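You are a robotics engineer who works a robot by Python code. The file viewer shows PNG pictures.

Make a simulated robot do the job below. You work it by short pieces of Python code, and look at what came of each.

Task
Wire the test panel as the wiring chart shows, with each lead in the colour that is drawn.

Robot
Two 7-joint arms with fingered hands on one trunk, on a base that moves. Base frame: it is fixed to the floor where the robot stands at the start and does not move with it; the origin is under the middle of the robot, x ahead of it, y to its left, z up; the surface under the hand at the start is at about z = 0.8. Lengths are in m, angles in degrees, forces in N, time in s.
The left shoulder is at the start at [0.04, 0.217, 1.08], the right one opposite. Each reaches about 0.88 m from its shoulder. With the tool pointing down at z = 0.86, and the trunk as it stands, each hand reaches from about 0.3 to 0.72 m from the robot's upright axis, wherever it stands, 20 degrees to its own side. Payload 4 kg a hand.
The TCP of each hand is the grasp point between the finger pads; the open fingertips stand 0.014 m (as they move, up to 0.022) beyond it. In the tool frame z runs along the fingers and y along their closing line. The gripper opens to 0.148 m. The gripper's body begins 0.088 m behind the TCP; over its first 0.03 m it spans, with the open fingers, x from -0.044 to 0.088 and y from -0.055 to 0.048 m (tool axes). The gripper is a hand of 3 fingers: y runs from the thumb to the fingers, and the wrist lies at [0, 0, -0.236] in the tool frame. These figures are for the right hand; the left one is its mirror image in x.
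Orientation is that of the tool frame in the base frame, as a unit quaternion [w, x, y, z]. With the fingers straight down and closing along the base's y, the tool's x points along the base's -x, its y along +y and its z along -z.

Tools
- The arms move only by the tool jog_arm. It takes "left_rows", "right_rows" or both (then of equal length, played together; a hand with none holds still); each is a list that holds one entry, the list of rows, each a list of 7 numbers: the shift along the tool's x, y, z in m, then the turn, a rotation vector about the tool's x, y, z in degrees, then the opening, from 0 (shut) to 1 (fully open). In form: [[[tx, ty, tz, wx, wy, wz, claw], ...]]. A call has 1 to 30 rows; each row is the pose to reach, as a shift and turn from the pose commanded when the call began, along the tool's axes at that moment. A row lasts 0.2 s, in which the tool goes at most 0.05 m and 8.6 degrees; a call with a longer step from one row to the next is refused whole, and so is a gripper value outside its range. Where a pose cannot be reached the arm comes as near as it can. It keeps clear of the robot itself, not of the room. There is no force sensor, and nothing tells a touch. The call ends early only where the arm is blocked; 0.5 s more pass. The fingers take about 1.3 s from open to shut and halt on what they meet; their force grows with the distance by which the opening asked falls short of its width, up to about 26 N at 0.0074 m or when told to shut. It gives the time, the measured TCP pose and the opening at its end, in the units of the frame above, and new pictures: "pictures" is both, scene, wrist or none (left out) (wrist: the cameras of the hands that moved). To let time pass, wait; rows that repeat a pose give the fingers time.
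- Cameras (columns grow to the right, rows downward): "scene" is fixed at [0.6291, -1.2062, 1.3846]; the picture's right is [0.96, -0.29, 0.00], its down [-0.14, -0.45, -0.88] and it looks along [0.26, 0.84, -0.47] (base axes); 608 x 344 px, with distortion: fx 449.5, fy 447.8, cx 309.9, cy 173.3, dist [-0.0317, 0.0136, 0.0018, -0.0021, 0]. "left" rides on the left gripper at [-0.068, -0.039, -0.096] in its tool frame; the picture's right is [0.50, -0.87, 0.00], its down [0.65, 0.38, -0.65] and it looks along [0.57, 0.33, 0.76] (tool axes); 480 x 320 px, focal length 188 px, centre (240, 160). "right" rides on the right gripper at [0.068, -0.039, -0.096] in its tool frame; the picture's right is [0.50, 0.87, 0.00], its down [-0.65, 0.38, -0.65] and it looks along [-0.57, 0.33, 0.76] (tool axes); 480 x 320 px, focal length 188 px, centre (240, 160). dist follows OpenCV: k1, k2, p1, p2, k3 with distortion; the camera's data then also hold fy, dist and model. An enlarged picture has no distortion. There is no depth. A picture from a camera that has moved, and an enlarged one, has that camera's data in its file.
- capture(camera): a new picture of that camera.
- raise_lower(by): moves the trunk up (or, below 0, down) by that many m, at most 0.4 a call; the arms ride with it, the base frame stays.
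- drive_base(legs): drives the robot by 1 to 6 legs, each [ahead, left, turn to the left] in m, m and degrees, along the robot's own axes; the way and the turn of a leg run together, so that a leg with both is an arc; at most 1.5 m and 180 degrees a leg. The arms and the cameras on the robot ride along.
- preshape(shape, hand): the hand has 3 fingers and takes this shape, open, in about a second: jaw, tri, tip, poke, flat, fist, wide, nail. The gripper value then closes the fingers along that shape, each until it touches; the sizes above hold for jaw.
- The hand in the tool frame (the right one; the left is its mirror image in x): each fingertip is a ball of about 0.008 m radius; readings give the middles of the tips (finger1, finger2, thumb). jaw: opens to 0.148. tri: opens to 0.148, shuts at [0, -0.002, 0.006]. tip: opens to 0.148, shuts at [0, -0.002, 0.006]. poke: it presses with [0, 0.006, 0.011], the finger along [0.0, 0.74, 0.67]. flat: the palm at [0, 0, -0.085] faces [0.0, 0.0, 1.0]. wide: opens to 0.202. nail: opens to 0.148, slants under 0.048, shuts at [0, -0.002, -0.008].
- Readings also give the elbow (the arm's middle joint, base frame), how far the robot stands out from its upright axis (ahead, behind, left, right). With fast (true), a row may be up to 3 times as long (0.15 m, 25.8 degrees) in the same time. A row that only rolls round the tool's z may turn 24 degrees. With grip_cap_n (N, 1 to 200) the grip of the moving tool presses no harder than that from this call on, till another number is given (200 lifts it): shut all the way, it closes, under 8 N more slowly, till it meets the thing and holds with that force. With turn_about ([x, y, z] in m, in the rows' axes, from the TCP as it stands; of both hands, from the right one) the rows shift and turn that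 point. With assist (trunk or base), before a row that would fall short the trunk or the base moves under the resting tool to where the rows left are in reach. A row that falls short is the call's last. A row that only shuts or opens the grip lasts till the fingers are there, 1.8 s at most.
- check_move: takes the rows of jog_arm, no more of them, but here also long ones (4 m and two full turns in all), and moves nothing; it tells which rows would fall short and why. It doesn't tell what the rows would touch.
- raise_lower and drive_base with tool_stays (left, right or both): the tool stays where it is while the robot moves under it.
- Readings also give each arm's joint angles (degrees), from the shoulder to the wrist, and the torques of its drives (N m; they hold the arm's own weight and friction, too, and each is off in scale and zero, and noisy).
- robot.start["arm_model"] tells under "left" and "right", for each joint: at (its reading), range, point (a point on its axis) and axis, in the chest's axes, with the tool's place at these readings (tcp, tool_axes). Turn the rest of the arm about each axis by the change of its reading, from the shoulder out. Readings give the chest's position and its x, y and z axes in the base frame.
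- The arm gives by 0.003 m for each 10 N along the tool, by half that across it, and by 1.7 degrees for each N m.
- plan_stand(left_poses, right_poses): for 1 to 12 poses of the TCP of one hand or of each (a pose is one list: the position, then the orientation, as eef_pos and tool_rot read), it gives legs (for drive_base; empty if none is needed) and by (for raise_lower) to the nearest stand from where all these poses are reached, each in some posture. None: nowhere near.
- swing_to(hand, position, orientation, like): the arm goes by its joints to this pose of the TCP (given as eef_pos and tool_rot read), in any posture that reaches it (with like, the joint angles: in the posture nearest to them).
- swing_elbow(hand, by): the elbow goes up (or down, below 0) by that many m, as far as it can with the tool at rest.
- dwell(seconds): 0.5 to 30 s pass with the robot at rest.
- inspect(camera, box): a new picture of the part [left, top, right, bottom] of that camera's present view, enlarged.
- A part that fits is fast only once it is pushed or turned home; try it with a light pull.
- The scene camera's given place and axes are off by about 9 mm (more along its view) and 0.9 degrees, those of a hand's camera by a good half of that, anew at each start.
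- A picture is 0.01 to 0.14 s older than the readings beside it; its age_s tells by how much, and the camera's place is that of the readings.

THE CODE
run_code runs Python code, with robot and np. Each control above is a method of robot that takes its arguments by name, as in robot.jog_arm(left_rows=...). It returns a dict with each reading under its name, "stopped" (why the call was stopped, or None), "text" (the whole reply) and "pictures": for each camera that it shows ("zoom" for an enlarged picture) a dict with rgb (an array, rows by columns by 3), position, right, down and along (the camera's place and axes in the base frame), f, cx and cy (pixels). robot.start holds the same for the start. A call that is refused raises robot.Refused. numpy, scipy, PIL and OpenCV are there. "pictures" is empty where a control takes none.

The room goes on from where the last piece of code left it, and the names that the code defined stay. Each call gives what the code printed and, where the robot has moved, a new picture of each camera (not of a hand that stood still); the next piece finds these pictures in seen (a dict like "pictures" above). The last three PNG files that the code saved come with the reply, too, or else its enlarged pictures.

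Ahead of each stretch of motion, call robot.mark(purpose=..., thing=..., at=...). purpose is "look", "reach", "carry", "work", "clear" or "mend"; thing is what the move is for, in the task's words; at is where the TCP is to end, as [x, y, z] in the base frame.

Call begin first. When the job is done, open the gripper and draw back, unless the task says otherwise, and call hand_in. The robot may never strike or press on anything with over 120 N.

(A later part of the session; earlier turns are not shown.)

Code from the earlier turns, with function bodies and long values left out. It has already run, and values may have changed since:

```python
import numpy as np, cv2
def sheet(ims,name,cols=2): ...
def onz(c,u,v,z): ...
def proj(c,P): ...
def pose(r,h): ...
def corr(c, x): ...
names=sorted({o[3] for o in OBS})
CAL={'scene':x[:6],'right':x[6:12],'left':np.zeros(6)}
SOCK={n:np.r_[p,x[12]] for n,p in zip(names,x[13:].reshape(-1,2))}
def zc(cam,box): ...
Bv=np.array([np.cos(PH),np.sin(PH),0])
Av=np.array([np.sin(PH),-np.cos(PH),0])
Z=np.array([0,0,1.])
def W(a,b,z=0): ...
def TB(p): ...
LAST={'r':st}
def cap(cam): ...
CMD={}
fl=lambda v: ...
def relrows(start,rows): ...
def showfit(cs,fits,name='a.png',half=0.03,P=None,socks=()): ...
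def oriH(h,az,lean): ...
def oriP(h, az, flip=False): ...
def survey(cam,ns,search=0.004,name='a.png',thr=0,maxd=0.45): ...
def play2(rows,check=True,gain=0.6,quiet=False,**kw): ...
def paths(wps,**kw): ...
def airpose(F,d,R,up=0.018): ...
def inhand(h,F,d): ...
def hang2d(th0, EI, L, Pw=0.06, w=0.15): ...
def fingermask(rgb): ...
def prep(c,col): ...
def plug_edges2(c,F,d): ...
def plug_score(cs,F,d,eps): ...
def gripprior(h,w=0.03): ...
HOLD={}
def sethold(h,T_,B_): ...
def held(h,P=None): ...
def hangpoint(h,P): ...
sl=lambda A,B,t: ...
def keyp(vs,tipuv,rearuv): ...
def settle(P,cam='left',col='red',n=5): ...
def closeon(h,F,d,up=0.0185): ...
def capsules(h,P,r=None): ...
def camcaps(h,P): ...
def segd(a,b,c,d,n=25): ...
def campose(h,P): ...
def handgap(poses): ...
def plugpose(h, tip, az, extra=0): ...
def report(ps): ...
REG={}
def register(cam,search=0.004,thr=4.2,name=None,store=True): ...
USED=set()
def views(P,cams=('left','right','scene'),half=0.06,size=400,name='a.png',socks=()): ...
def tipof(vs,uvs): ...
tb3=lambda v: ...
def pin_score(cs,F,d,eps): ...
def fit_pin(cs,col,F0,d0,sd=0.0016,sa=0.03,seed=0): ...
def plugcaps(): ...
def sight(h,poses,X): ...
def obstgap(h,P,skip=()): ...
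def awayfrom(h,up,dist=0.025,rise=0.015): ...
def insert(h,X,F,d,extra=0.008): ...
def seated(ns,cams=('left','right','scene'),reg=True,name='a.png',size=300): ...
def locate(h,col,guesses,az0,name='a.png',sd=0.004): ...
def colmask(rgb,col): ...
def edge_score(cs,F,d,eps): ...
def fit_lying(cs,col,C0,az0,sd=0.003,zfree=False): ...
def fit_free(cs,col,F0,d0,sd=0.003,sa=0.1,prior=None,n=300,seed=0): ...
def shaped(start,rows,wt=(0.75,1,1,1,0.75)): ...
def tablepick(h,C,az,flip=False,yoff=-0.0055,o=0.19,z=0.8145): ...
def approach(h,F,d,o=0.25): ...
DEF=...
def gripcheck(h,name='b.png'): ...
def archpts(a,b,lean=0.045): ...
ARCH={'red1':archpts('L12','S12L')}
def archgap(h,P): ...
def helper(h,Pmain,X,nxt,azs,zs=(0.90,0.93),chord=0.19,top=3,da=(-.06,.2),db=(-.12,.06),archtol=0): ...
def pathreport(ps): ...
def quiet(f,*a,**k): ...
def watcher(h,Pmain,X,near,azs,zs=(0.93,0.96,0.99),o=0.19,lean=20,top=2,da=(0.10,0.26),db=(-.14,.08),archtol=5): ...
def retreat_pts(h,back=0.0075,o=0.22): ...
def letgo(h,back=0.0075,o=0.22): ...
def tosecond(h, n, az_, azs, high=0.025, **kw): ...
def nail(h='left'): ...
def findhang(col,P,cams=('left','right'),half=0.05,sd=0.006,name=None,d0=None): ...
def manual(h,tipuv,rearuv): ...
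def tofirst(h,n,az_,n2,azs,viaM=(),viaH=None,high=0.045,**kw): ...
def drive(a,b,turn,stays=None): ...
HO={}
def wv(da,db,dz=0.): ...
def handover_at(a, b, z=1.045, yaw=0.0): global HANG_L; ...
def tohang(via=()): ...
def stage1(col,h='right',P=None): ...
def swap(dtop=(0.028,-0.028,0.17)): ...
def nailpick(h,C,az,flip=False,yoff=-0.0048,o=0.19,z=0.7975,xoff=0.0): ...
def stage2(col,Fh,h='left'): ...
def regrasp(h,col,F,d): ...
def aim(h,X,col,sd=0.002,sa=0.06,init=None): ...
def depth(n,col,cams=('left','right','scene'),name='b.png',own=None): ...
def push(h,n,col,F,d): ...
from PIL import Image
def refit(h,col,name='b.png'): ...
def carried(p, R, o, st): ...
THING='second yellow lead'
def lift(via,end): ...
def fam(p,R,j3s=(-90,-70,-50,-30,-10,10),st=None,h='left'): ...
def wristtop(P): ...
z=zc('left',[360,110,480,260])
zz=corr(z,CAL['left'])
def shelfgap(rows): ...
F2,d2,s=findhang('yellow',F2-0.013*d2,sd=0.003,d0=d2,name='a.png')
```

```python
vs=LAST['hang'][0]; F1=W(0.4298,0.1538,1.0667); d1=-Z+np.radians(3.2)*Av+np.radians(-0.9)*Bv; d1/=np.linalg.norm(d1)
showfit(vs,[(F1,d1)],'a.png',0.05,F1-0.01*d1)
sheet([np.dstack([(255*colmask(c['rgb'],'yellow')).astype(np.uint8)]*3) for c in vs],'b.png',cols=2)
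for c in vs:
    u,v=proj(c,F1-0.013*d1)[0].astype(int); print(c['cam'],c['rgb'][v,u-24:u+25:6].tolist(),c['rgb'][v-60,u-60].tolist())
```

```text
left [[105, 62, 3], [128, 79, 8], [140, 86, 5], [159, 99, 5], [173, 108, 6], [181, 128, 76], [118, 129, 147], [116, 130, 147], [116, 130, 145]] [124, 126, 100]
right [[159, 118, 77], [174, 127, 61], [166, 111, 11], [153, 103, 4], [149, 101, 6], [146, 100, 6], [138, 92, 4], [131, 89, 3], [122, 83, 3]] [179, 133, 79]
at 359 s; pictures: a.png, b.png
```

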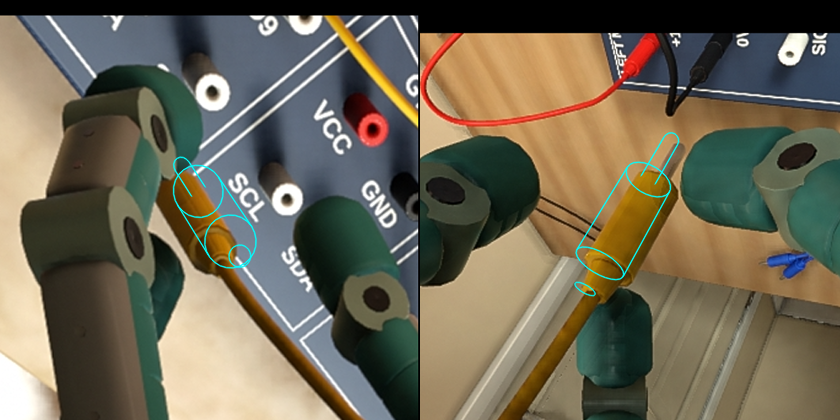

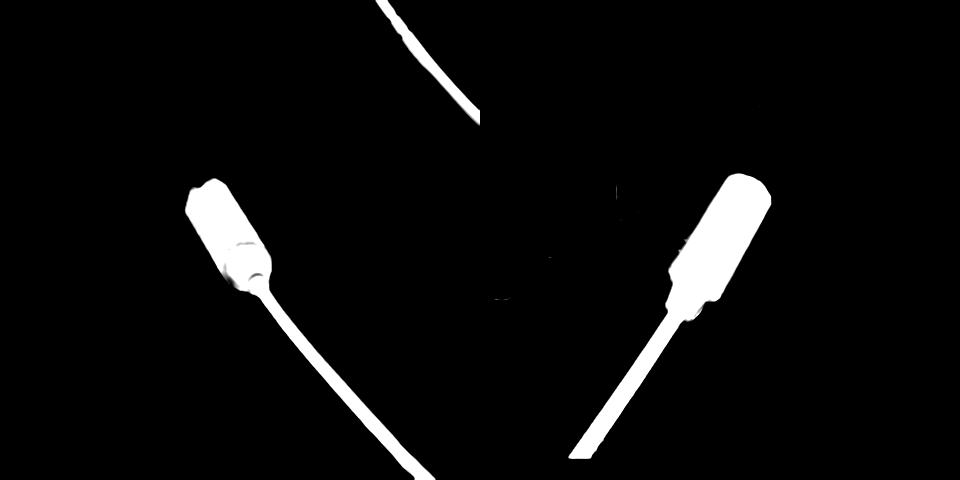

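```python
REG.clear()
for c_ in('left','right'): sv=survey(c_,[n for n in names if n not in USED],0.006,None,4.0,0.6)
vs=views(F2-0.013*d2,('left','right'),half=0.05,size=480,name=None)
for use in([0],[1],[0,1]):
    fits=[fit_free([vs[i] for i in use],'yellow',F2,d2,0.004,0.06,seed=s,n=400) for s in(0,1,2)]
    print(use,[(TB(f[0]).round(4).tolist(),round(f[2],2)) for f in fits])
for c_ in('left','right'):
    c=cap(c_); print(c_,np.round(1000*(c['position']-campose(c_,pose(LAST['r'],c_))['position']),1))
```

```text
left {'D9': (-1.4, -0.9), 'GND': (-1.2, -0.7), 'SCL': (-1.7, -0.7), 'SDA': (-1.4, -0.7)}
right {'5V': (-0.9, 2.7), 'D3': (-0.6, 2.8), 'LSIG': (-1.0, 2.6)}
[0] [([0.4276, 0.1501, 1.069], np.float64(0.72)), ([0.4288, 0.1495, 1.0676], np.float64(0.69)), ([0.432, 0.148, 1.0622], np.float64(0.7))]
[1] [([0.4264, 0.1531, 1.0661], np.float64(1.22)), ([0.4255, 0.1538, 1.0652], np.float64(1.15)), ([0.4262, 0.1532, 1.0657], np.float64(1.18))]
[0, 1] [([0.4297, 0.1506, 1.069], np.float64(0.87)), ([0.4295, 0.1503, 1.069], np.float64(0.9)), ([0.4297, 0.1506, 1.069], np.float64(0.87))]
left [-1.  -4.1 -0.3]
right [ 2.1 -9.8  7.4]
at 359 s; pictures: 1865_zoom.png, 1867_zoom.png, 1869_zoom.png
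```

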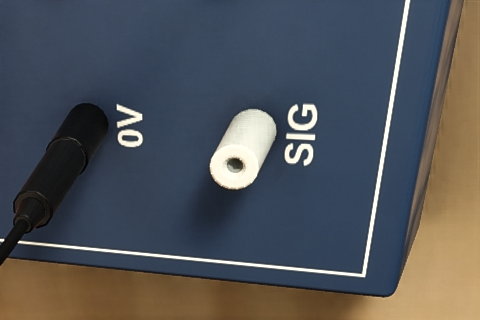

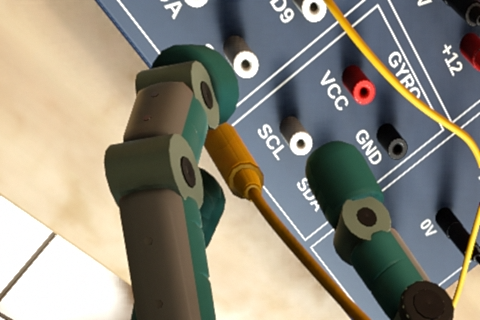

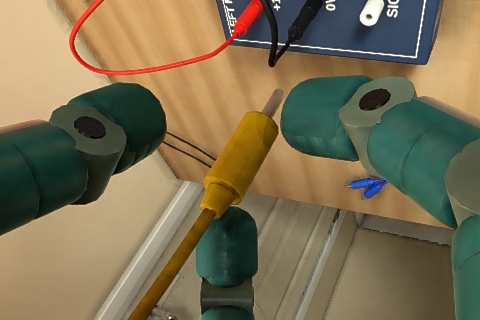

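```python
F2=W(0.427,0.153,1.0665); inhand('right',F2,d2); closeon('right',F2,d2); print(gripcheck('right','c.png'))
```

```text
right F [ 8.1  7.2 19.7] d [0.57 0.23 0.79] axis at tips [-1.8  3.1  6. ] grip from front 17.3 tilt from vertical [ 5.7 -4.6]
R t 360.9 [0.4262 0.1516 1.0907] err [-0.2  0.5  0.4] [-0.   0.  -0.1] gap 0.0078 q [93, -1, -80, 113, -148, 107, 98]
[[11.6, 6.2, 5.2], [-10.9, 6.1, 6.0], [0.1, -9.9, 5.5]]
tip radii [12.6 12.4 10.7]
True
at 361 s; pictures: scene, right, c.png
```

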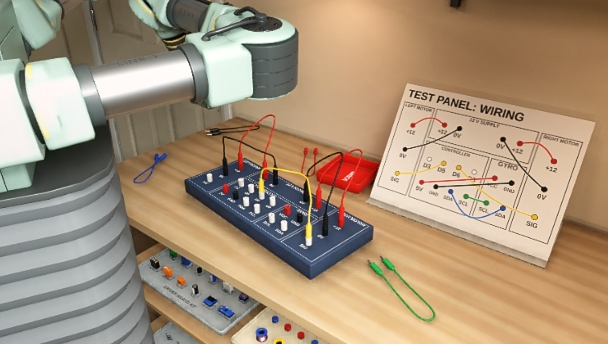

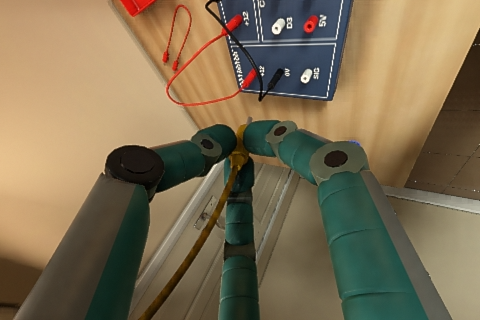

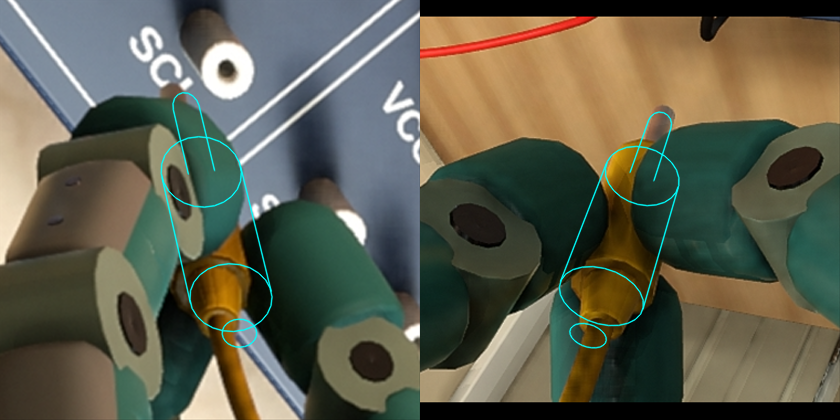

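```python
Fh=swap(); stage2('yellow',Fh); refit('left','yellow')
```

```text
rows 13 min gap 0.051 chord 0.149 0.226
{'red1': 87, 'black1': 48, 'yel1': 134} 1000
L t 364.9 [0.4187 0.1684 1.0292] err [-1.7  2.4 -1.9] [-0.1  0.2  0. ] gap 0.0151 q [62, 57, -53, 138, -137, 99, 60]
R t 364.9 [0.4411 0.1205 1.2502] err [-0.5 -1.6  0.2] [ 0.2 -0.4 -0.1] gap 0.0078 q [120, -8, -79, 74, -109, 126, 42]
[[-11.3, 6.9, -9.4], [11.4, 7.1, -8.5], [-0.4, -16.0, -7.9]] [[10.9, 5.3, 4.7], [-10.9, 6.1, 6.0], [-0.2, -10.3, 5.8]]
hang [0.4149 0.1643 1.0049] [ 1.4 -0.6] score [1.54 1.55] spread 0.4
left F [-13.2  10.9  18. ] d [-0.43  0.27  0.86] axis at tips [-7.1  7.1  6. ] grip from front 14.0 tilt from vertical [ 1.4 -0.6]
L t 370.4 [0.4125 0.162  1.0295] err [ 0.3 -0.5  1.2] [0.1 0.1 0. ] gap 0.0406 q [62, 58, -53, 140, -137, 98, 61]
hang [0.4133 0.1635 1.0055] [-0.8 -0.7] score [1.56 1.56] spread 0.0
left F [-10.7   4.8  21. ] d [-0.47  0.28  0.84] axis at tips [-2.4 -0.2  6. ] grip from front 17.9 tilt from vertical [-0.8 -0.7]
L t 372.8 [0.4106 0.1634 1.0286] err [-0.3  0.2  1.2] [0. 0. 0.] gap 0.0101 q [61, 59, -52, 140, -136, 98, 61]
[[-9.5, 5.7, 5.1], [10.4, 6.2, 5.4], [-0.3, -12.3, 5.0]]
tip radii [11.3 12.  12.2]
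[np.float64(0.76), np.float64(0.83), np.float64(0.78)] [array([-2. ,  2.2, -0.9]), array([-1.9,  1.9, -1. ]), array([-1.8,  1.9, -1.1])]
left F [-5.8  2.4 23.2] d [-0.2   0.18  0.96] axis at tips [-2.1 -0.9  6. ] grip from front 17.9 tilt from vertical [16.3  1.6]
at 373 s; pictures: scene, right, left, b.png
```

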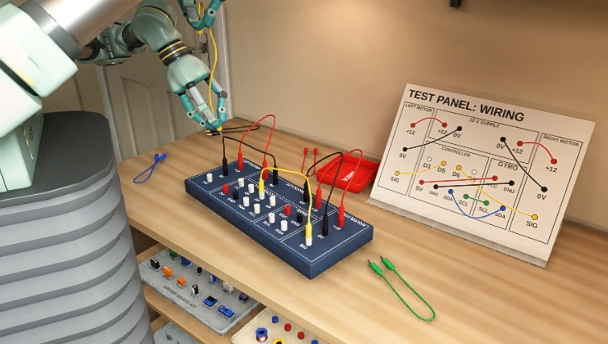

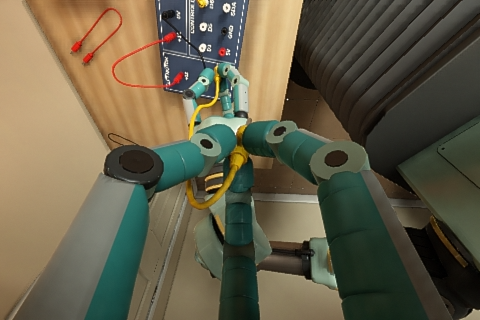

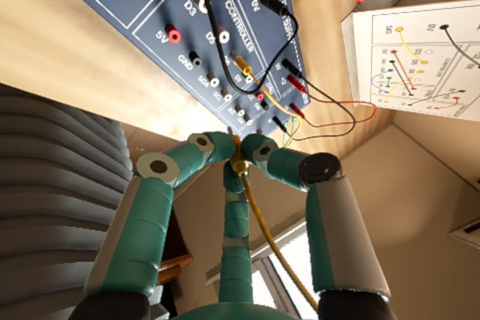

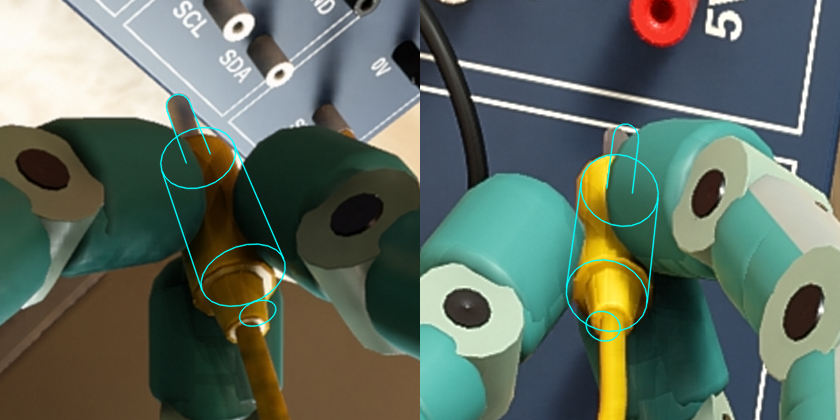

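```python
manual('left',[(179,106),(195,138)],[(247,328),(192,325)])
def archview(P,cams=('scene','left','right'),half=0.12,size=460,name='a.png',keys=None):
    REG.clear(); vs=views(P,cams,half=half,size=size,name=None); ims=[]
    for c in vs:
        im=c['rgb'].copy()
        for k,v in ARCH.items():
            if keys and k not in keys: continue
            for q in v:
                if (q-c['position'])@c['along']>0.01:
                    u,w=proj(c,q)[0]; cv2.circle(im,(int(u),int(w)),2,(0,255,255),-1)
        ims.append(im)
    sheet(ims,name,cols=len(ims)); return vs
AV=archview(W(0.45,0.23,0.93))
```

```text
len 47.2 res [0.7 0.7] [0.5 0.5]
left F [-5.6  2.1 22.7] d [-0.23  0.12  0.97] axis at tips [-1.7 -0.   6. ] grip from front 17.3 tilt from vertical [15.7  5.2]
at 373 s; pictures: a.png
```

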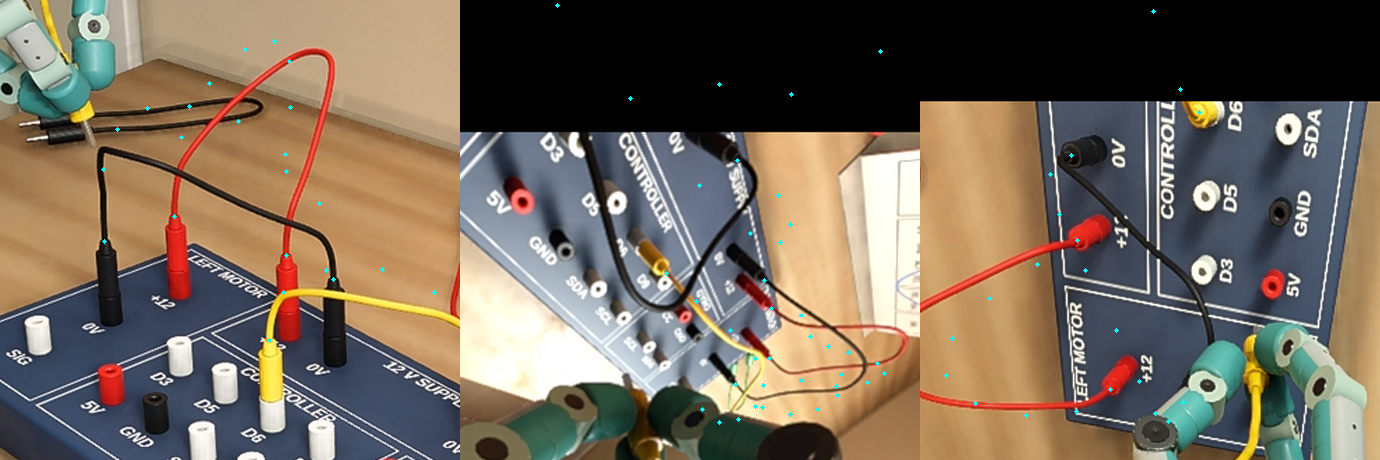

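```python
ARCH['black1']=archpts('L0','S0L',-0.05)
for az in(-10,-20,-30,-40):
    P=(*plugpose('left',SOCK['LSIG']-0.018*Z,az),0.); print('LSIG',az,obstgap('left',P,['LSIG']),archgap('left',P))
ps,g,ch=tofirst('left','LSIG',-25,'D5',(20,35,5),viaM=[(0.365,0.15,0.99)],viaH=[(0.48,0.10,1.15),(0.50,0.11,1.02)],chord=0.19,archtol=5,db=(-.12,.02))
print([TB(p[0]).round(3).tolist() for p in ps['left']]); print([TB(p[0]).round(3).tolist() for p in ps['right']])
```

```text
LSIG -10 23.3 {'red1': 75, 'black1': 21}
LSIG -20 21.1 {'red1': 71, 'black1': 26}
LSIG -30 17.9 {'red1': 66, 'black1': 22}
LSIG -40 14.5 {'red1': 60, 'black1': 18}
13.9 [0.477 0.193 0.9  ] 20 clear 11.2 angle 88 gap 0.042 {'red1': 86, 'black1': 10, 'red2': 119, 'black2': 88, 'yel1': 12}
12.4 [0.497 0.173 0.9  ] 5 clear 9.5 angle 88 gap 0.06 {'red1': 104, 'black1': 29, 'red2': 112, 'black2': 88, 'yel1': 19}
12.2 [0.477 0.153 0.9  ] 5 clear 12.1 angle 85 gap 0.044 {'red1': 119, 'black1': 38, 'black2': 114, 'yel1': 41}
left post gap 24.0 arches {'red1': 73, 'black1': 22, 'yel1': 130}
right post gap 31.1 arches {'black1': 10, 'yel1': 12, 'black2': 88, 'red1': 86, 'red2': 119}
rows 12 min gap 0.042 chord 0.143 0.218
every row is in reach
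[[0.406, 0.162, 1.024], [0.398, 0.16, 1.017], [0.389, 0.157, 1.01], [0.381, 0.155, 1.003], [0.372, 0.154, 0.996], [0.363, 0.154, 0.987], [0.354, 0.156, 0.978], [0.345, 0.16, 0.967], [0.338, 0.165, 0.955], [0.336, 0.173, 0.938], [0.337, 0.182, 0.919], [0.339, 0.188, 0.908]]
[[0.448, 0.118, 1.234], [0.459, 0.112, 1.204], [0.47, 0.106, 1.175], [0.478, 0.104, 1.144], [0.485, 0.104, 1.113], [0.49, 0.106, 1.082], [0.494, 0.11, 1.051], [0.495, 0.12, 1.022], [0.493, 0.136, 0.997], [0.487, 0.157, 0.974], [0.482, 0.179, 0.952], [0.478, 0.192, 0.939]]
at 373 s; pictures: scene
```

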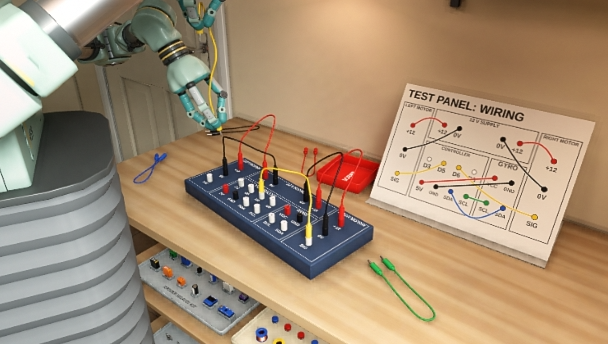

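```python
robot.mark(purpose='carry',thing=THING+' to the left motor SIG socket',at=fl(ps['left'][-1][0])); play2(ps)
F,d,vs=aim('left',SOCK['LSIG'],'yellow')
```

```text
L t 375.7 [0.3398 0.1872 0.9077] err [ 1.2 -0.6  0.1] [-0.1  0.1 -0.5] gap 0.0097 q [53, 57, -64, 135, -162, 117, 94]
R t 375.7 [0.4798 0.1901 0.939 ] err [ 1.6 -1.5 -0.4] [-0.  -0.1  0.4] gap 0.0086 q [81, 1, -89, 91, -138, 95, 74]
left 7 sockets [ 0.3 -0.7  0.4 -0.2  0.3  0.6]
right 5 sockets [ 0.4 -0.6 -0.3 -0.4 -0.4  0.2]
  left ring 6.3 [0. 0.]  right ring 4.7 [ 0.1 -0.1]  scene ring 4.2 [ 0.1 -0. ]
tip-socket [ 1.9 -0.9 12.3] tilt [-0.6 -2.2] scores [1.24 1.25 1.24 1.18] spread [0.  0.  0.1 0.5]
at 376 s; pictures: scene, right, left, a.png
```

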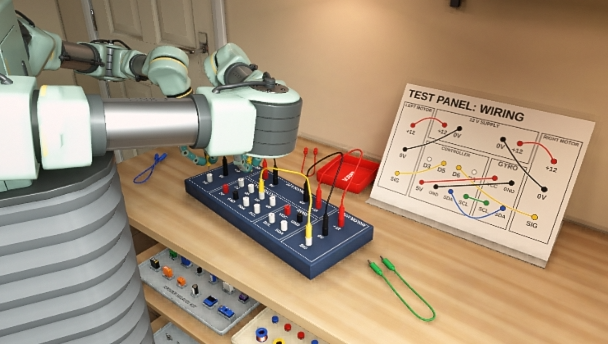

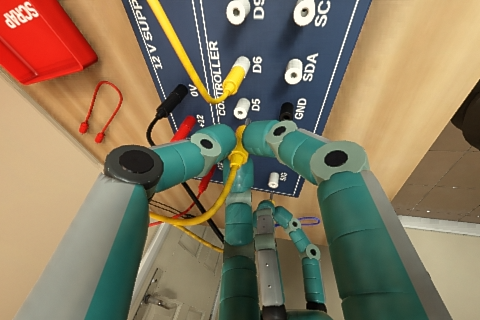

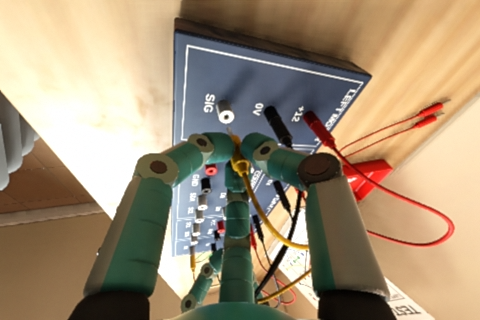

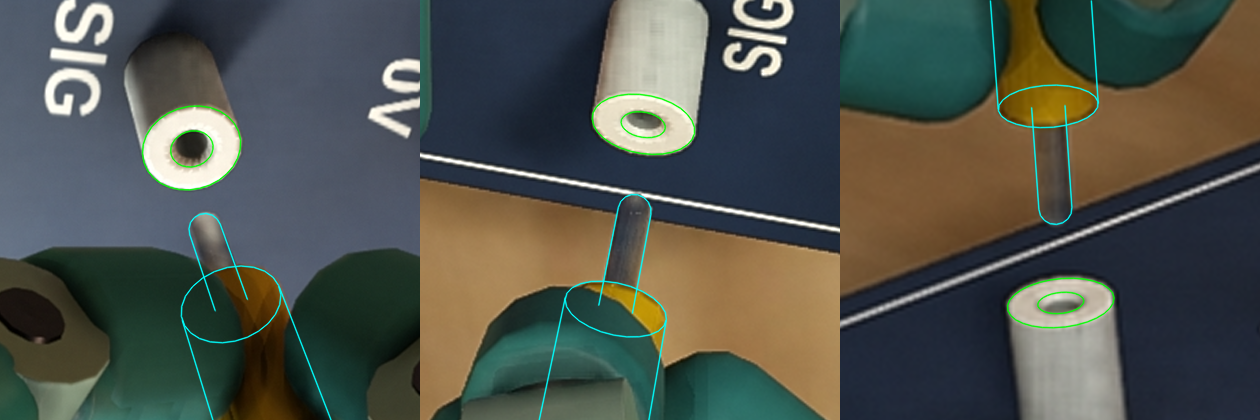

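```python
push('left','LSIG','yellow',F,d)
```

```text
L t 377.9 [0.3365 0.1874 0.878 ] err [-0.6  0.5  6.7] [ 0.3 -0.4 -0.3] gap 0.0109 q [55, 58, -75, 134, -164, 106, 103]
[[-9.2, 4.5, 4.1], [10.8, 5.2, 4.5], [-0.3, -12.3, 5.0]] shoulder torque drop 5.2
LSIG proud by -0.3 mm score 0.46, at 0: 0.43, at +4: 0.19
at 378 s; pictures: scene, left, b.png
```

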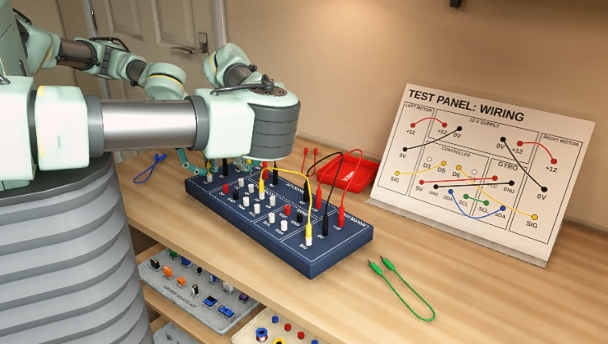

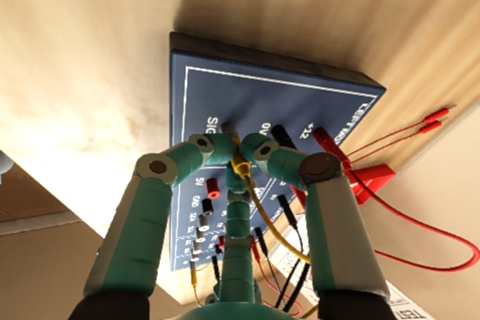

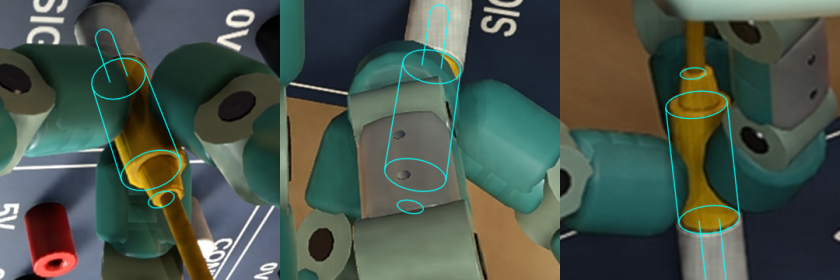

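```python
tosecond('right','D5',20,(-40,-25,-55),db=(-.07,.0),da=(0.15,0.24),zs=(0.93,0.95))
F,d,vs=aim('right',SOCK['D5'],'yellow')
```

```text
11.5 [0.267 0.163 0.93 ] -40 clear 8.7 angle 88 gap 0.106
10.9 [0.307 0.143 0.93 ] -25 clear 4.7 angle 86 gap 0.074
left post gap 3.7 arches {'red1': 72, 'black1': 27}
right post gap 19.5 arches {'red1': 56, 'black1': -5, 'red2': 111, 'black2': 88, 'yel1': 13}
rows 8 min gap 0.047 chord 0.148 0.199
L t 379.5 [0.3371 0.187  0.8789] err [0.1 0.1 0.1] [ 0.2 -0.1 -0.1] gap 0.0336 q [55, 58, -74, 134, -164, 106, 103]
Traceback (most recent call last):
  File "code170", line 1, in <module>
    tosecond('right','D5',20,(-40,-25,-55),db=(-.07,.0),da=(0.15,0.24),zs=(0.93,0.95))
    ~~~~~~~~^^^^^^^^^^^^^^^^^^^^^^^^^^^^^^^^^^^^^^^^^^^^^^^^^^^^^^^^^^^^^^^^^^^^^^^^^^
  File "code85", line 33, in tosecond
    letgo(o); robot.mark(purpose='carry',thing=THING+' to socket '+n,at=fl(PM[0])); play2(ps)
                                                                                    ~~~~~^^^^
  File "code41", line 11, in play2
    if not t.startswith('every row'): raise RuntimeError(t)
                                      ^^^^^^^^^^^^^^^^^^^^^
RuntimeError: left hand would fall short: row 5, 6, 7, 8 (row 5: joint 4 at its end (1 is at the shoulder); short by 0.015 m and 3.0 degrees; the last pose is in reach with the trunk moved by 0.05 m; with assist the robot looks for a place from which the rows are in reach)
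left fingertips at the last pose, as now bent (base frame): [[0.574, -0.152, 0.915], [0.607, -0.174, 0.929], [0.608, -0.133, 0.928]]
right fingertips at the last pose, as now bent (base frame): [[0.743, -0.284, 0.9], [0.744, -0.264, 0.905], [0.76, -0.276, 0.905]]
at 380 s; pictures: scene, left
```

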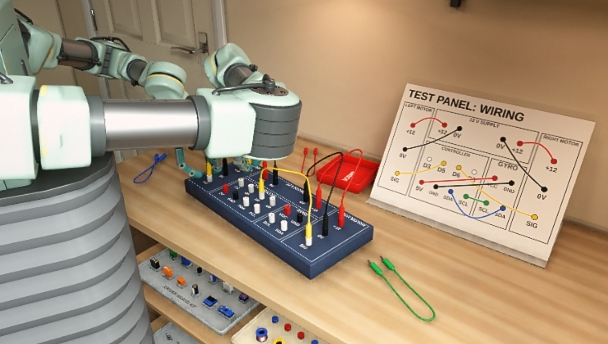

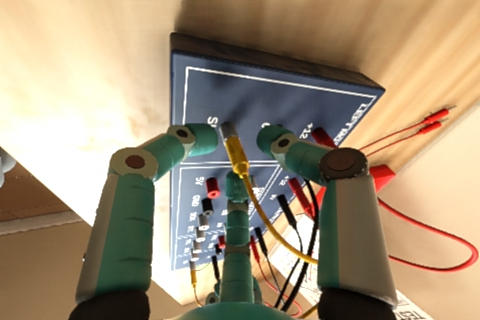

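```python
X=SOCK['D5']; PM=(*plugpose('right',X+0.011*Z,20),0.)
up,aw=retreat_pts('left',back=0.0)
pre=np.r_[PM[0][:2]+0.3*(CMD['right'][0]-PM[0])[:2],PM[0][2]+0.022]
best=[]
for a in(0.25,0.27,0.29):
  for b in(0.17,0.185,0.20):
    for z in (0.93,0.96):
      for az in(-55,-40,-25):
        P=(W(a,b,z),oriH('left',az,12),0.19); m,u,v=sight('left',{'left':P,'right':PM},X+0.005*Z)
        if m>4 and 20<u<460 and 20<v<300: best.append((m,a,b,z,az,P))
for t in sorted(best,key=lambda t:-t[0])[:8]: print(t[:5],obstgap('left',t[5]),archgap('left',t[5]))
```

```text
(np.float64(15.2), 0.25, 0.17, 0.93, -40) 62.1 {'red1': 133, 'black1': 84}
(np.float64(12.7), 0.27, 0.17, 0.93, -40) 46.9 {'red1': 119, 'black1': 71}
(np.float64(11.1), 0.25, 0.185, 0.93, -40) 59.0 {'red1': 120, 'black1': 74}
(np.float64(10.8), 0.27, 0.185, 0.93, -40) 43.6 {'red1': 108, 'black1': 60}
(np.float64(10.3), 0.29, 0.185, 0.93, -40) 30.4 {'red1': 94, 'black1': 47}
(np.float64(10.1), 0.25, 0.17, 0.96, -40) 80.8 {'red1': 137, 'black1': 91}
(np.float64(9.9), 0.29, 0.17, 0.93, -40) 34.6 {'red1': 106, 'black1': 60}
(np.float64(9.0), 0.25, 0.2, 0.93, -55) 60.4 {'red1': 111, 'black1': 73}
at 380 s; pictures: none, as the robot has not moved
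```

```python
PW=(W(0.265,0.185,0.93),oriH('left',-40,12),0.19)
ps=paths({'left':[up,(up[0]-0.025*Av+0.004*Bv+0.012*Z,sl(up[1],PW[1],.4),0.22),PW],'right':[(pre,sl(CMD['right'][1],PM[1],.8),0.),PM]},v=0.018,w=5,smooth=0.6); g,ch=pathreport(ps); assert g>0.02
robot.mark(purpose='carry',thing=THING+' to socket D5',at=fl(PM[0])); play2(ps)
F,d,vs=aim('right',SOCK['D5'],'yellow')
```

```text
left post gap 3.9 arches {'red1': 72, 'black1': 26}
right post gap 19.5 arches {'red1': 56, 'black1': -4, 'red2': 110, 'black2': 88, 'yel1': 12}
rows 8 min gap 0.047 chord 0.148 0.196
L t 381.7 [0.2651 0.1857 0.9299] err [ 0.1  0.7 -0.1] [-0.1 -0.1 -0. ] gap 0.0282 q [59, 74, -69, 137, -142, 99, 81]
R t 381.7 [0.4584 0.2114 0.9075] err [ 0.2 -0.2 -0. ] [-0.1 -0.1 -0.2] gap 0.0086 q [77, -4, -90, 83, -141, 92, 72]
left 2 sockets [-0.2 -0.5  0.4 -1.4 -0.3 -1. ]
right 3 sockets [-0.4 -0.5 -2.1 -1.2 -0.3  1.4]
  left ring 5.6 [0. 0.]  right ring 5.0 [ 0.1 -0. ]  scene ring 4.1 [ 0.1 -0. ]
tip-socket [-0.2  0.3  9.2] tilt [0.  0.9] scores [1.22 1.09 1.04 1.09] spread [0.  0.7 1.4 0.7]
at 382 s; pictures: scene, right, left, a.png
```

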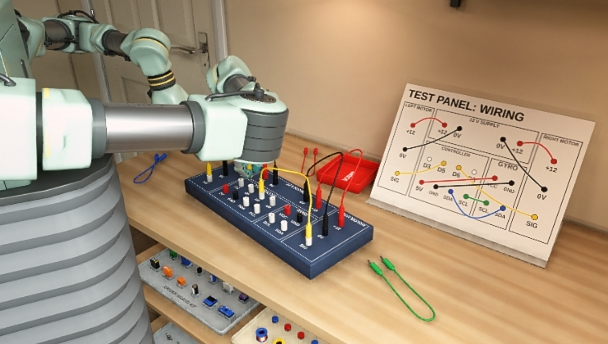

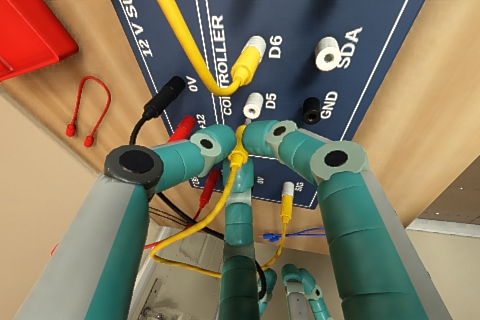

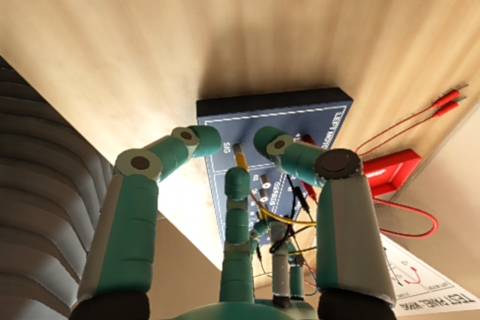

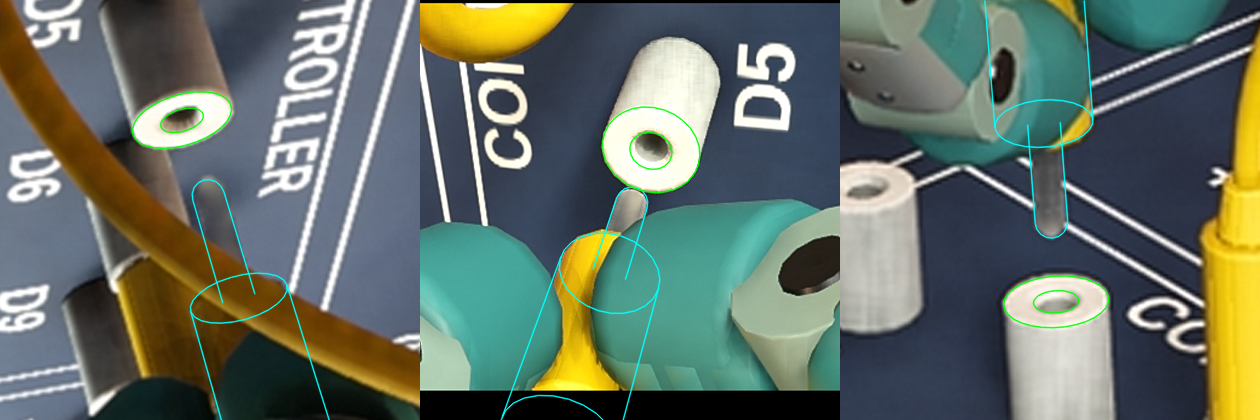

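```python
push('right','D5','yellow',F,d)
ARCH['yel2']=archpts('LSIG','D5',0.04)
```

```text
R t 383.6 [0.459  0.2118 0.8811] err [0.4 0.6 6.8] [ 0.2 -0.1 -0.1] gap 0.0092 q [74, -4, -91, 81, -142, 90, 72]
[[10.3, 4.7, 4.2], [-11.3, 4.9, 5.0], [0.1, -9.9, 5.0]] shoulder torque drop 5.1
D5 proud by -0.3 mm score 0.39, at 0: 0.37, at +4: 0.16
at 384 s; pictures: scene, right, b.png
```

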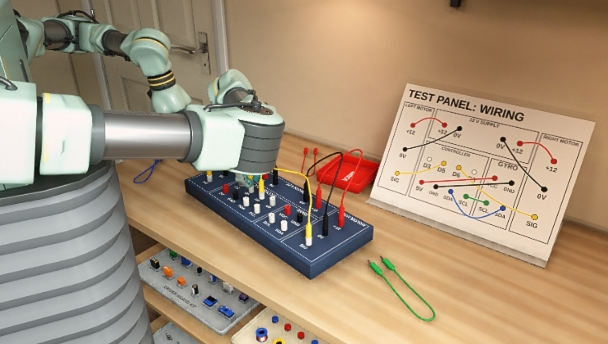

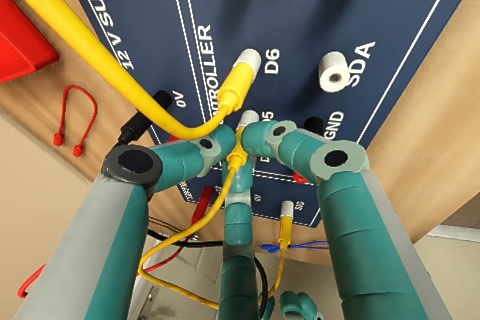

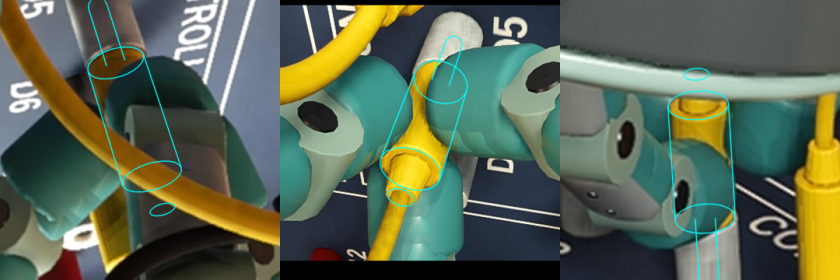

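```python
HOLD['left']=DEF['left']
def scan(h,n,azs,extra=(),arch={}):
    U=set(USED); A=dict(ARCH); USED.update(extra); ARCH.update(arch)
    for az in azs:
        P=(*plugpose(h,SOCK[n]-0.018*Z,az),0.); Po=(P[0],P[1],0.22); print('  ',h,n,az,obstgap(h,P,[n]),'open',obstgap(h,Po,[n]),{k:v for k,v in archgap(h,P).items() if v<15})
    USED.clear(); USED.update(U); ARCH.clear(); ARCH.update(A)
print('g first'); scan('left','GND',(-20,-40,-55,-70)); scan('right','gGND',(-10,5,20,40,55))
ag={'g':archpts('GND','gGND',0.03)}
scan('left','5V',(-10,-20,-40,-55,-70,-85),('GND','gGND'),ag); scan('right','VCC',(-10,5,20,30,40),('GND','gGND'),ag)
print('f first'); scan('left','5V',(-10,-20,-40,-55)); scan('right','VCC',(-10,5,20,40,55))
af={'f':archpts('5V','VCC',0.03)}
scan('left','GND',(-10,-20,-30,-40,-55),('5V','VCC'),af); scan('right','gGND',(-10,5,20,40,55,70),('5V','VCC'),af)
```

```text
g first
   left GND -20 19.3 open 13.5 {}
   left GND -40 13.5 open 8.6 {'black1': 13}
   left GND -55 8.4 open 2.4 {'black1': 8, 'yel2': -1}
   left GND -70 4.2 open -2.2 {'black1': -7, 'yel2': -18}
   right gGND -10 10.4 open 5.3 {'black2': 12, 'yel1': -1}
   right gGND 5 12.3 open 7.8 {'yel1': 4}
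   right gGND 20 17.0 open 11.8 {'yel1': 4}
   right gGND 40 16.0 open 12.7 {'yel1': 1}
   right gGND 55 14.9 open 11.4 {'black2': 8, 'yel1': -11}
   left 5V -10 0.4 open -0.8 {'g': -7}
   left 5V -20 -3.1 open -6.7 {'g': -9}
   left 5V -40 -3.5 open -9.8 {'black1': 6, 'g': 0}
   left 5V -55 1.4 open -2.0 {'black1': 0, 'g': 6}
   left 5V -70 7.8 open 5.9 {'black1': -5, 'yel2': 6, 'g': 12}
   left 5V -85 11.2 open 8.2 {'black1': -9, 'yel2': 5}
   right VCC -10 0.9 open -2.0 {'yel1': -6, 'g': -5}
   right VCC 5 5.9 open 5.5 {'yel1': -8, 'g': 3}
   right VCC 20 11.8 open 13.3 {'yel1': -7, 'g': 5}
   right VCC 30 12.8 open 12.8 {'black2': 7, 'yel1': -3, 'g': 4}
   right VCC 40 8.0 open 7.9 {'black2': -7, 'yel1': -1, 'g': 3}
f first
   left 5V -10 20.4 open 14.7 {}
   left 5V -20 19.2 open 13.3 {}
   left 5V -40 18.6 open 11.6 {'black1': 6}
   left 5V -55 19.5 open 12.7 {'black1': 0}
   right VCC -10 10.5 open 5.4 {'yel1': -6}
   right VCC 5 12.4 open 7.9 {'yel1': -8}
   right VCC 20 17.1 open 13.3 {'yel1': -7}
   right VCC 40 16.5 open 12.2 {'black2': -7, 'yel1': -1}
   right VCC 55 12.0 open 7.3 {'black2': -23, 'yel1': -2}
   left GND -10 1.6 open -1.2 {'f': -7}
   left GND -20 4.7 open 3.7 {'f': -4}
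   left GND -30 8.3 open 8.8 {'f': -3}
   left GND -40 12.2 open 8.6 {'black1': 13, 'f': -5}
   left GND -55 8.4 open 2.4 {'black1': 8, 'yel2': -1, 'f': -6}
   right gGND -10 1.6 open 0.6 {'black2': 12, 'yel1': -1, 'f': -2}
   right gGND 5 -3.4 open -7.8 {'yel1': 4, 'f': -6}
   right gGND 20 -3.5 open -10.1 {'yel1': 4, 'f': -1}
   right gGND 40 2.6 open -0.3 {'yel1': 1, 'f': 7}
   right gGND 55 9.2 open 7.3 {'black2': 8, 'yel1': -11, 'f': 14}
   right gGND 70 9.8 open 6.7 {'red2': -2, 'black2': 1, 'yel1': -2}
at 384 s; pictures: none, as the robot has not moved
```

```python
B4=('GND','gGND','5V','VCC'); a4={**ag,**af}
print('h then i'); scan('left','SDA',(-20,-40,-55),B4,a4); scan('right','gSDA',(0,20,40),B4,a4)
ah={**a4,'h':archpts('SDA','gSDA',0.03)}; B6=B4+('SDA','gSDA')
print(' i: right first'); scan('right','gSCL',(0,10,20,30,40),B6,ah); scan('left','SCL',(-20,-30,-40,-55,-70),B6+('gSCL',),ah)
print(' i: left first'); scan('left','SCL',(-20,-30,-40,-55),B6,ah); scan('right','gSCL',(0,10,20,30,40,55),B6+('SCL',),ah)
ai={**a4,'i':archpts('SCL','gSCL',0.03)}; B6i=B4+('SCL','gSCL')
print('i then h'); scan('left','SCL',(-20,-40),B4,a4); scan('right','gSCL',(0,20,40,55),B4+('SCL',),a4); scan('left','SDA',(-20,-40,-55,-70),B6i,ai); scan('right','gSDA',(20,40,55,70),B6i,ai)
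SB=(0.25,-0.28,-40)
print('black pick'); fam(W(0.033,0.476,0.7975),oriP('left',-29),(-70,-50),SB); fam(W(0.033,0.47,1.0),oriP('left',-29),(-70,-50),SB)
for az in(20,55): print('gGND',az); fam(*plugpose('right',SOCK['gGND']-0.02*Z,az),(-90,-70),SB,'right')
print('GND'); fam(*plugpose('left',SOCK['GND']+0.02*Z,-30),(-70,-50),SB)
```

```text
h then i
   left SDA -20 4.7 open 3.6 {'g': -4, 'f': 11}
   left SDA -40 12.2 open 8.7 {'yel2': 6, 'g': -5, 'f': 7}
   left SDA -55 8.5 open 2.5 {'black1': 4, 'yel1': 12, 'yel2': 10, 'g': -6, 'f': 6}
   right gSDA 0 19.7 open 14.0 {'yel1': -2}
   right gSDA 20 14.0 open 9.1 {'yel1': -5}
   right gSDA 40 6.9 open 0.9 {'yel1': -6, 'g': 9}
 i: right first
   right gSCL 0 4.1 open 2.8 {'h': -6}
   right gSCL 10 7.7 open 8.0 {'g': 8, 'h': -5}
   right gSCL 20 11.7 open 9.2 {'g': 1, 'h': -6}
   right gSCL 30 10.5 open 5.3 {'yel1': 14, 'g': -3, 'f': 14, 'h': -5}
   right gSCL 40 7.0 open 1.1 {'yel1': 10, 'g': -2, 'f': 9, 'h': -6}
   left SCL -20 4.8 open 1.3 {'g': 11, 'h': -7}
   left SCL -30 5.6 open -1.4 {'yel1': 10, 'g': 9, 'h': -6}
   left SCL -40 6.8 open -0.8 {'yel1': 3, 'g': 7, 'h': -7}
   left SCL -55 9.6 open 5.5 {'black1': 12, 'yel1': -2, 'g': 6, 'f': -1, 'h': -7}
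   left SCL -70 1.3 open 1.1 {'black1': -7, 'yel1': -2, 'yel2': 5, 'g': 5, 'f': -15, 'h': -5}
 i: left first
   left SCL -20 4.8 open 3.8 {'g': 11, 'h': -7}
   left SCL -30 8.5 open 8.9 {'yel1': 10, 'g': 9, 'h': -6}
   left SCL -40 12.4 open 11.3 {'yel1': 3, 'g': 7, 'h': -7}
   left SCL -55 9.6 open 9.4 {'black1': 12, 'yel1': -2, 'g': 6, 'f': -1, 'h': -7}
   right gSCL 0 4.1 open 2.4 {'h': -6}
   right gSCL 10 6.1 open -0.9 {'g': 8, 'h': -5}
   right gSCL 20 6.7 open -0.9 {'g': 1, 'h': -6}
   right gSCL 30 8.8 open 2.2 {'yel1': 14, 'g': -3, 'f': 14, 'h': -5}
   right gSCL 40 7.0 open 1.1 {'yel1': 10, 'g': -2, 'f': 9, 'h': -6}
   right gSCL 55 -0.7 open -3.0 {'black2': 10, 'yel1': 4, 'g': 0, 'f': 0, 'h': -7}
i then h
   left SCL -20 19.3 open 14.4 {'g': 11}
   left SCL -40 15.8 open 11.3 {'yel1': 3, 'g': 7}
   right gSCL 0 7.4 open 2.4 {}
   right gSCL 20 6.7 open -0.9 {'g': 1}
   right gSCL 40 7.0 open 1.1 {'yel1': 10, 'g': -2, 'f': 9}
   right gSCL 55 3.1 open -3.0 {'black2': 10, 'yel1': 4, 'g': 0, 'f': 0}
   left SDA -20 -2.9 open -6.5 {'g': -4, 'f': 11, 'i': -11}
   left SDA -40 -3.3 open -9.7 {'yel2': 6, 'g': -5, 'f': 7, 'i': -1}
   left SDA -55 1.5 open -2.0 {'black1': 4, 'yel1': 12, 'yel2': 10, 'g': -6, 'f': 6, 'i': 6}
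   left SDA -70 1.4 open -2.1 {'black1': -20, 'yel1': 5, 'yel2': 12, 'g': -5, 'f': 4, 'i': 13}
   right gSDA 20 -3.5 open -10.2 {'yel1': -5, 'i': -2}
   right gSDA 40 2.5 open -0.4 {'yel1': -6, 'g': 9, 'i': 7}
   right gSDA 55 3.0 open -3.2 {'yel1': -3, 'g': 0, 'i': 14}
   right gSDA 70 2.6 open -2.1 {'black2': -1, 'yel1': -1, 'g': -8}
black pick
    [  58   64  -70   45 -119   88   55] [-0.03  0.21  1.11]
    [  50   61  -50   45 -134   96   51] [-0.03  0.21  1.09]
    [  82   72  -70   60 -142  124   44] [-0.06  0.21  1.19]
    [  71   70  -50   60 -156  133   37] [-0.06  0.21  1.17]
gGND 20
    [  79   12  -90   69 -122   81   34] [ 0.7  -0.15  1.14]
    [  69   10  -70   69 -143   98   24] [ 0.69 -0.15  1.08]
gGND 55
    [  80    8  -90   55 -111   86  -15] [ 0.69 -0.13  1.14]
    [  72    7  -70   55 -134  101  -22] [ 0.67 -0.13  1.1 ]
GND
    [  66   31  -70  118 -173  136   95] [0.18 0.22 1.08]
at 384 s; pictures: none, as the robot has not moved
```

```python
c=corr(robot.start['pictures']['left'],CAL['left'])
for uv in[(178,160),(183,20),(178,592-400),(380,660-400)]: print(uv,TB(onz(c,uv[0]*480/608,uv[1]*320/400,0.0)).round(2))
Rp=oriP('left',-29)
handover_at(0.43,0.15,1.08,-40)
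PL=carried(W(0.036,0.45,0.97),Rp,0.19,SB); PR=carried(HO['P']+wv(0.128,-0.055),oriH('right',0,32),0.33,SB)
print(TB(PL[0]),TB(PR[0]))
up,aw=retreat_pts('right'); keepc=CMD['right']; CMD['right']=[keepc[0]+0.0075*Z,keepc[1],0.22]
L=[(W(0.17,0.24,0.96),sl(CMD['left'][1],PL[1],.4),0.19),PL]
Rr=[up,aw,(W(0.485,0.10,1.0),sl(aw[1],PR[1],.5),0.25),PR]
ps=paths({'left':L,'right':Rr},v=0.025,smooth=0.8); pathreport(ps)
print(robot.check_move(**{k+'_rows':[relrows(CMD[k] if k=='left' else keepc,v)] for k,v in ps.items()})['text'].split('\n')[0]); CMD['right']=keepc
for P in ps['left'][::4]+[PL]: print(TB(P[0])); fam(P[0],P[1],(-70,))
```

```text
(178, 160) [-0.92  0.62  0.  ]
(183, 20) [-0.25  0.65  0.  ]
(178, 192) [-1.16  0.6   0.  ]
(380, 260) [-1.28 -0.98  0.  ]
[0.024  0.3821 0.97  ] [0.5538 0.0536 1.08  ]
left post gap 57.6 arches {'red1': 111, 'black1': 66, 'yel2': 41}
right post gap 3.4 arches {'red1': 57, 'black1': 7, 'black2': 81, 'yel1': 5, 'yel2': 8, 'red2': 122}
rows 14 min gap 0.102 chord 0.211 0.633
every row is in reach
[0.2539 0.1918 0.9335]
    [  60   75  -70  135 -140   98   81] [-0.05  0.11  1.18]
[0.1736 0.2398 0.9577]
    [  65   84  -70  123 -129   97   78] [-0.09  0.08  1.21]
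[0.1029 0.3053 0.9646]
    [  67   84  -70  103 -126  102   71] [-0.09  0.08  1.21]
[0.0335 0.3729 0.9693]
    [  71   78  -70   75 -130  110   60] [-0.06  0.11  1.2 ]
[0.024  0.3821 0.97  ]
    [  72   76  -70   71 -131  111   58] [-0.05  0.11  1.2 ]
at 384 s; pictures: scene
```

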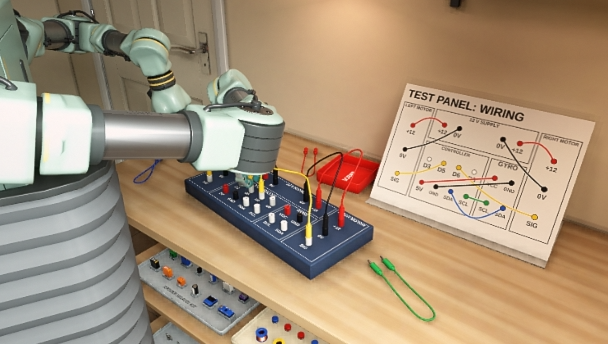

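```python
keepc=CMD['right']; CMD['right']=[keepc[0]+0.0075*Z,keepc[1],0.22]
L=[(W(0.195,0.275,0.955),sl(CMD['left'][1],PL[1],.4),0.19),PL]
ps=paths({'left':L,'right':Rr},v=0.025,smooth=0.8); pathreport(ps); CMD['right']=keepc
letgo('right'); THING='black gyro lead'; robot.mark(purpose='reach',thing=THING,at=fl(W(0.033,0.476,0.81))); play2(ps)
AV=archview(W(0.48,0.21,0.93),half=0.16,cams=('scene','right'),size=600,name='b.png')
r=drive(*SB)
pl=locate('left','black',[(0.033,0.476),(0.06,0.461)],-29)
```

```text
left post gap 54.9 arches {'red1': 97, 'black1': 62, 'yel2': 37}
right post gap 3.4 arches {'red1': 57, 'black1': 7, 'black2': 81, 'yel1': 5, 'yel2': 8, 'red2': 122}
rows 14 min gap 0.099 chord 0.208 0.633
R t 385.0 [0.459  0.2117 0.8814] err [ 0.5  0.5 -0.4] [ 0.   0.  -0.2] gap 0.032 q [75, -5, -91, 81, -142, 90, 72]
L t 388.5 [0.0225 0.384  0.9705] err [-1.5  1.9  0.5] [-0.1 -0.4 -0.1] gap 0.0281 q [68, 77, -64, 72, -133, 113, 57]
R t 388.5 [0.5541 0.0548 1.0802] err [0.3 1.2 0.2] [-0.1 -0.2 -0.3] gap 0.0463 q [91, 23, -77, 139, -146, 109, 99]
t 390.6 stand [  0.252  -0.281 -39.7  ] [0.0382 0.4477 0.9709] [0.4957 0.0264 1.0804] chest z 1.2264
[0.0357 0.4745 0.806 ] -31.3 1.03
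[0.061  0.4591 0.806 ] -30.7 0.97
at 391 s; pictures: scene, right, left, b.png, a.png
```

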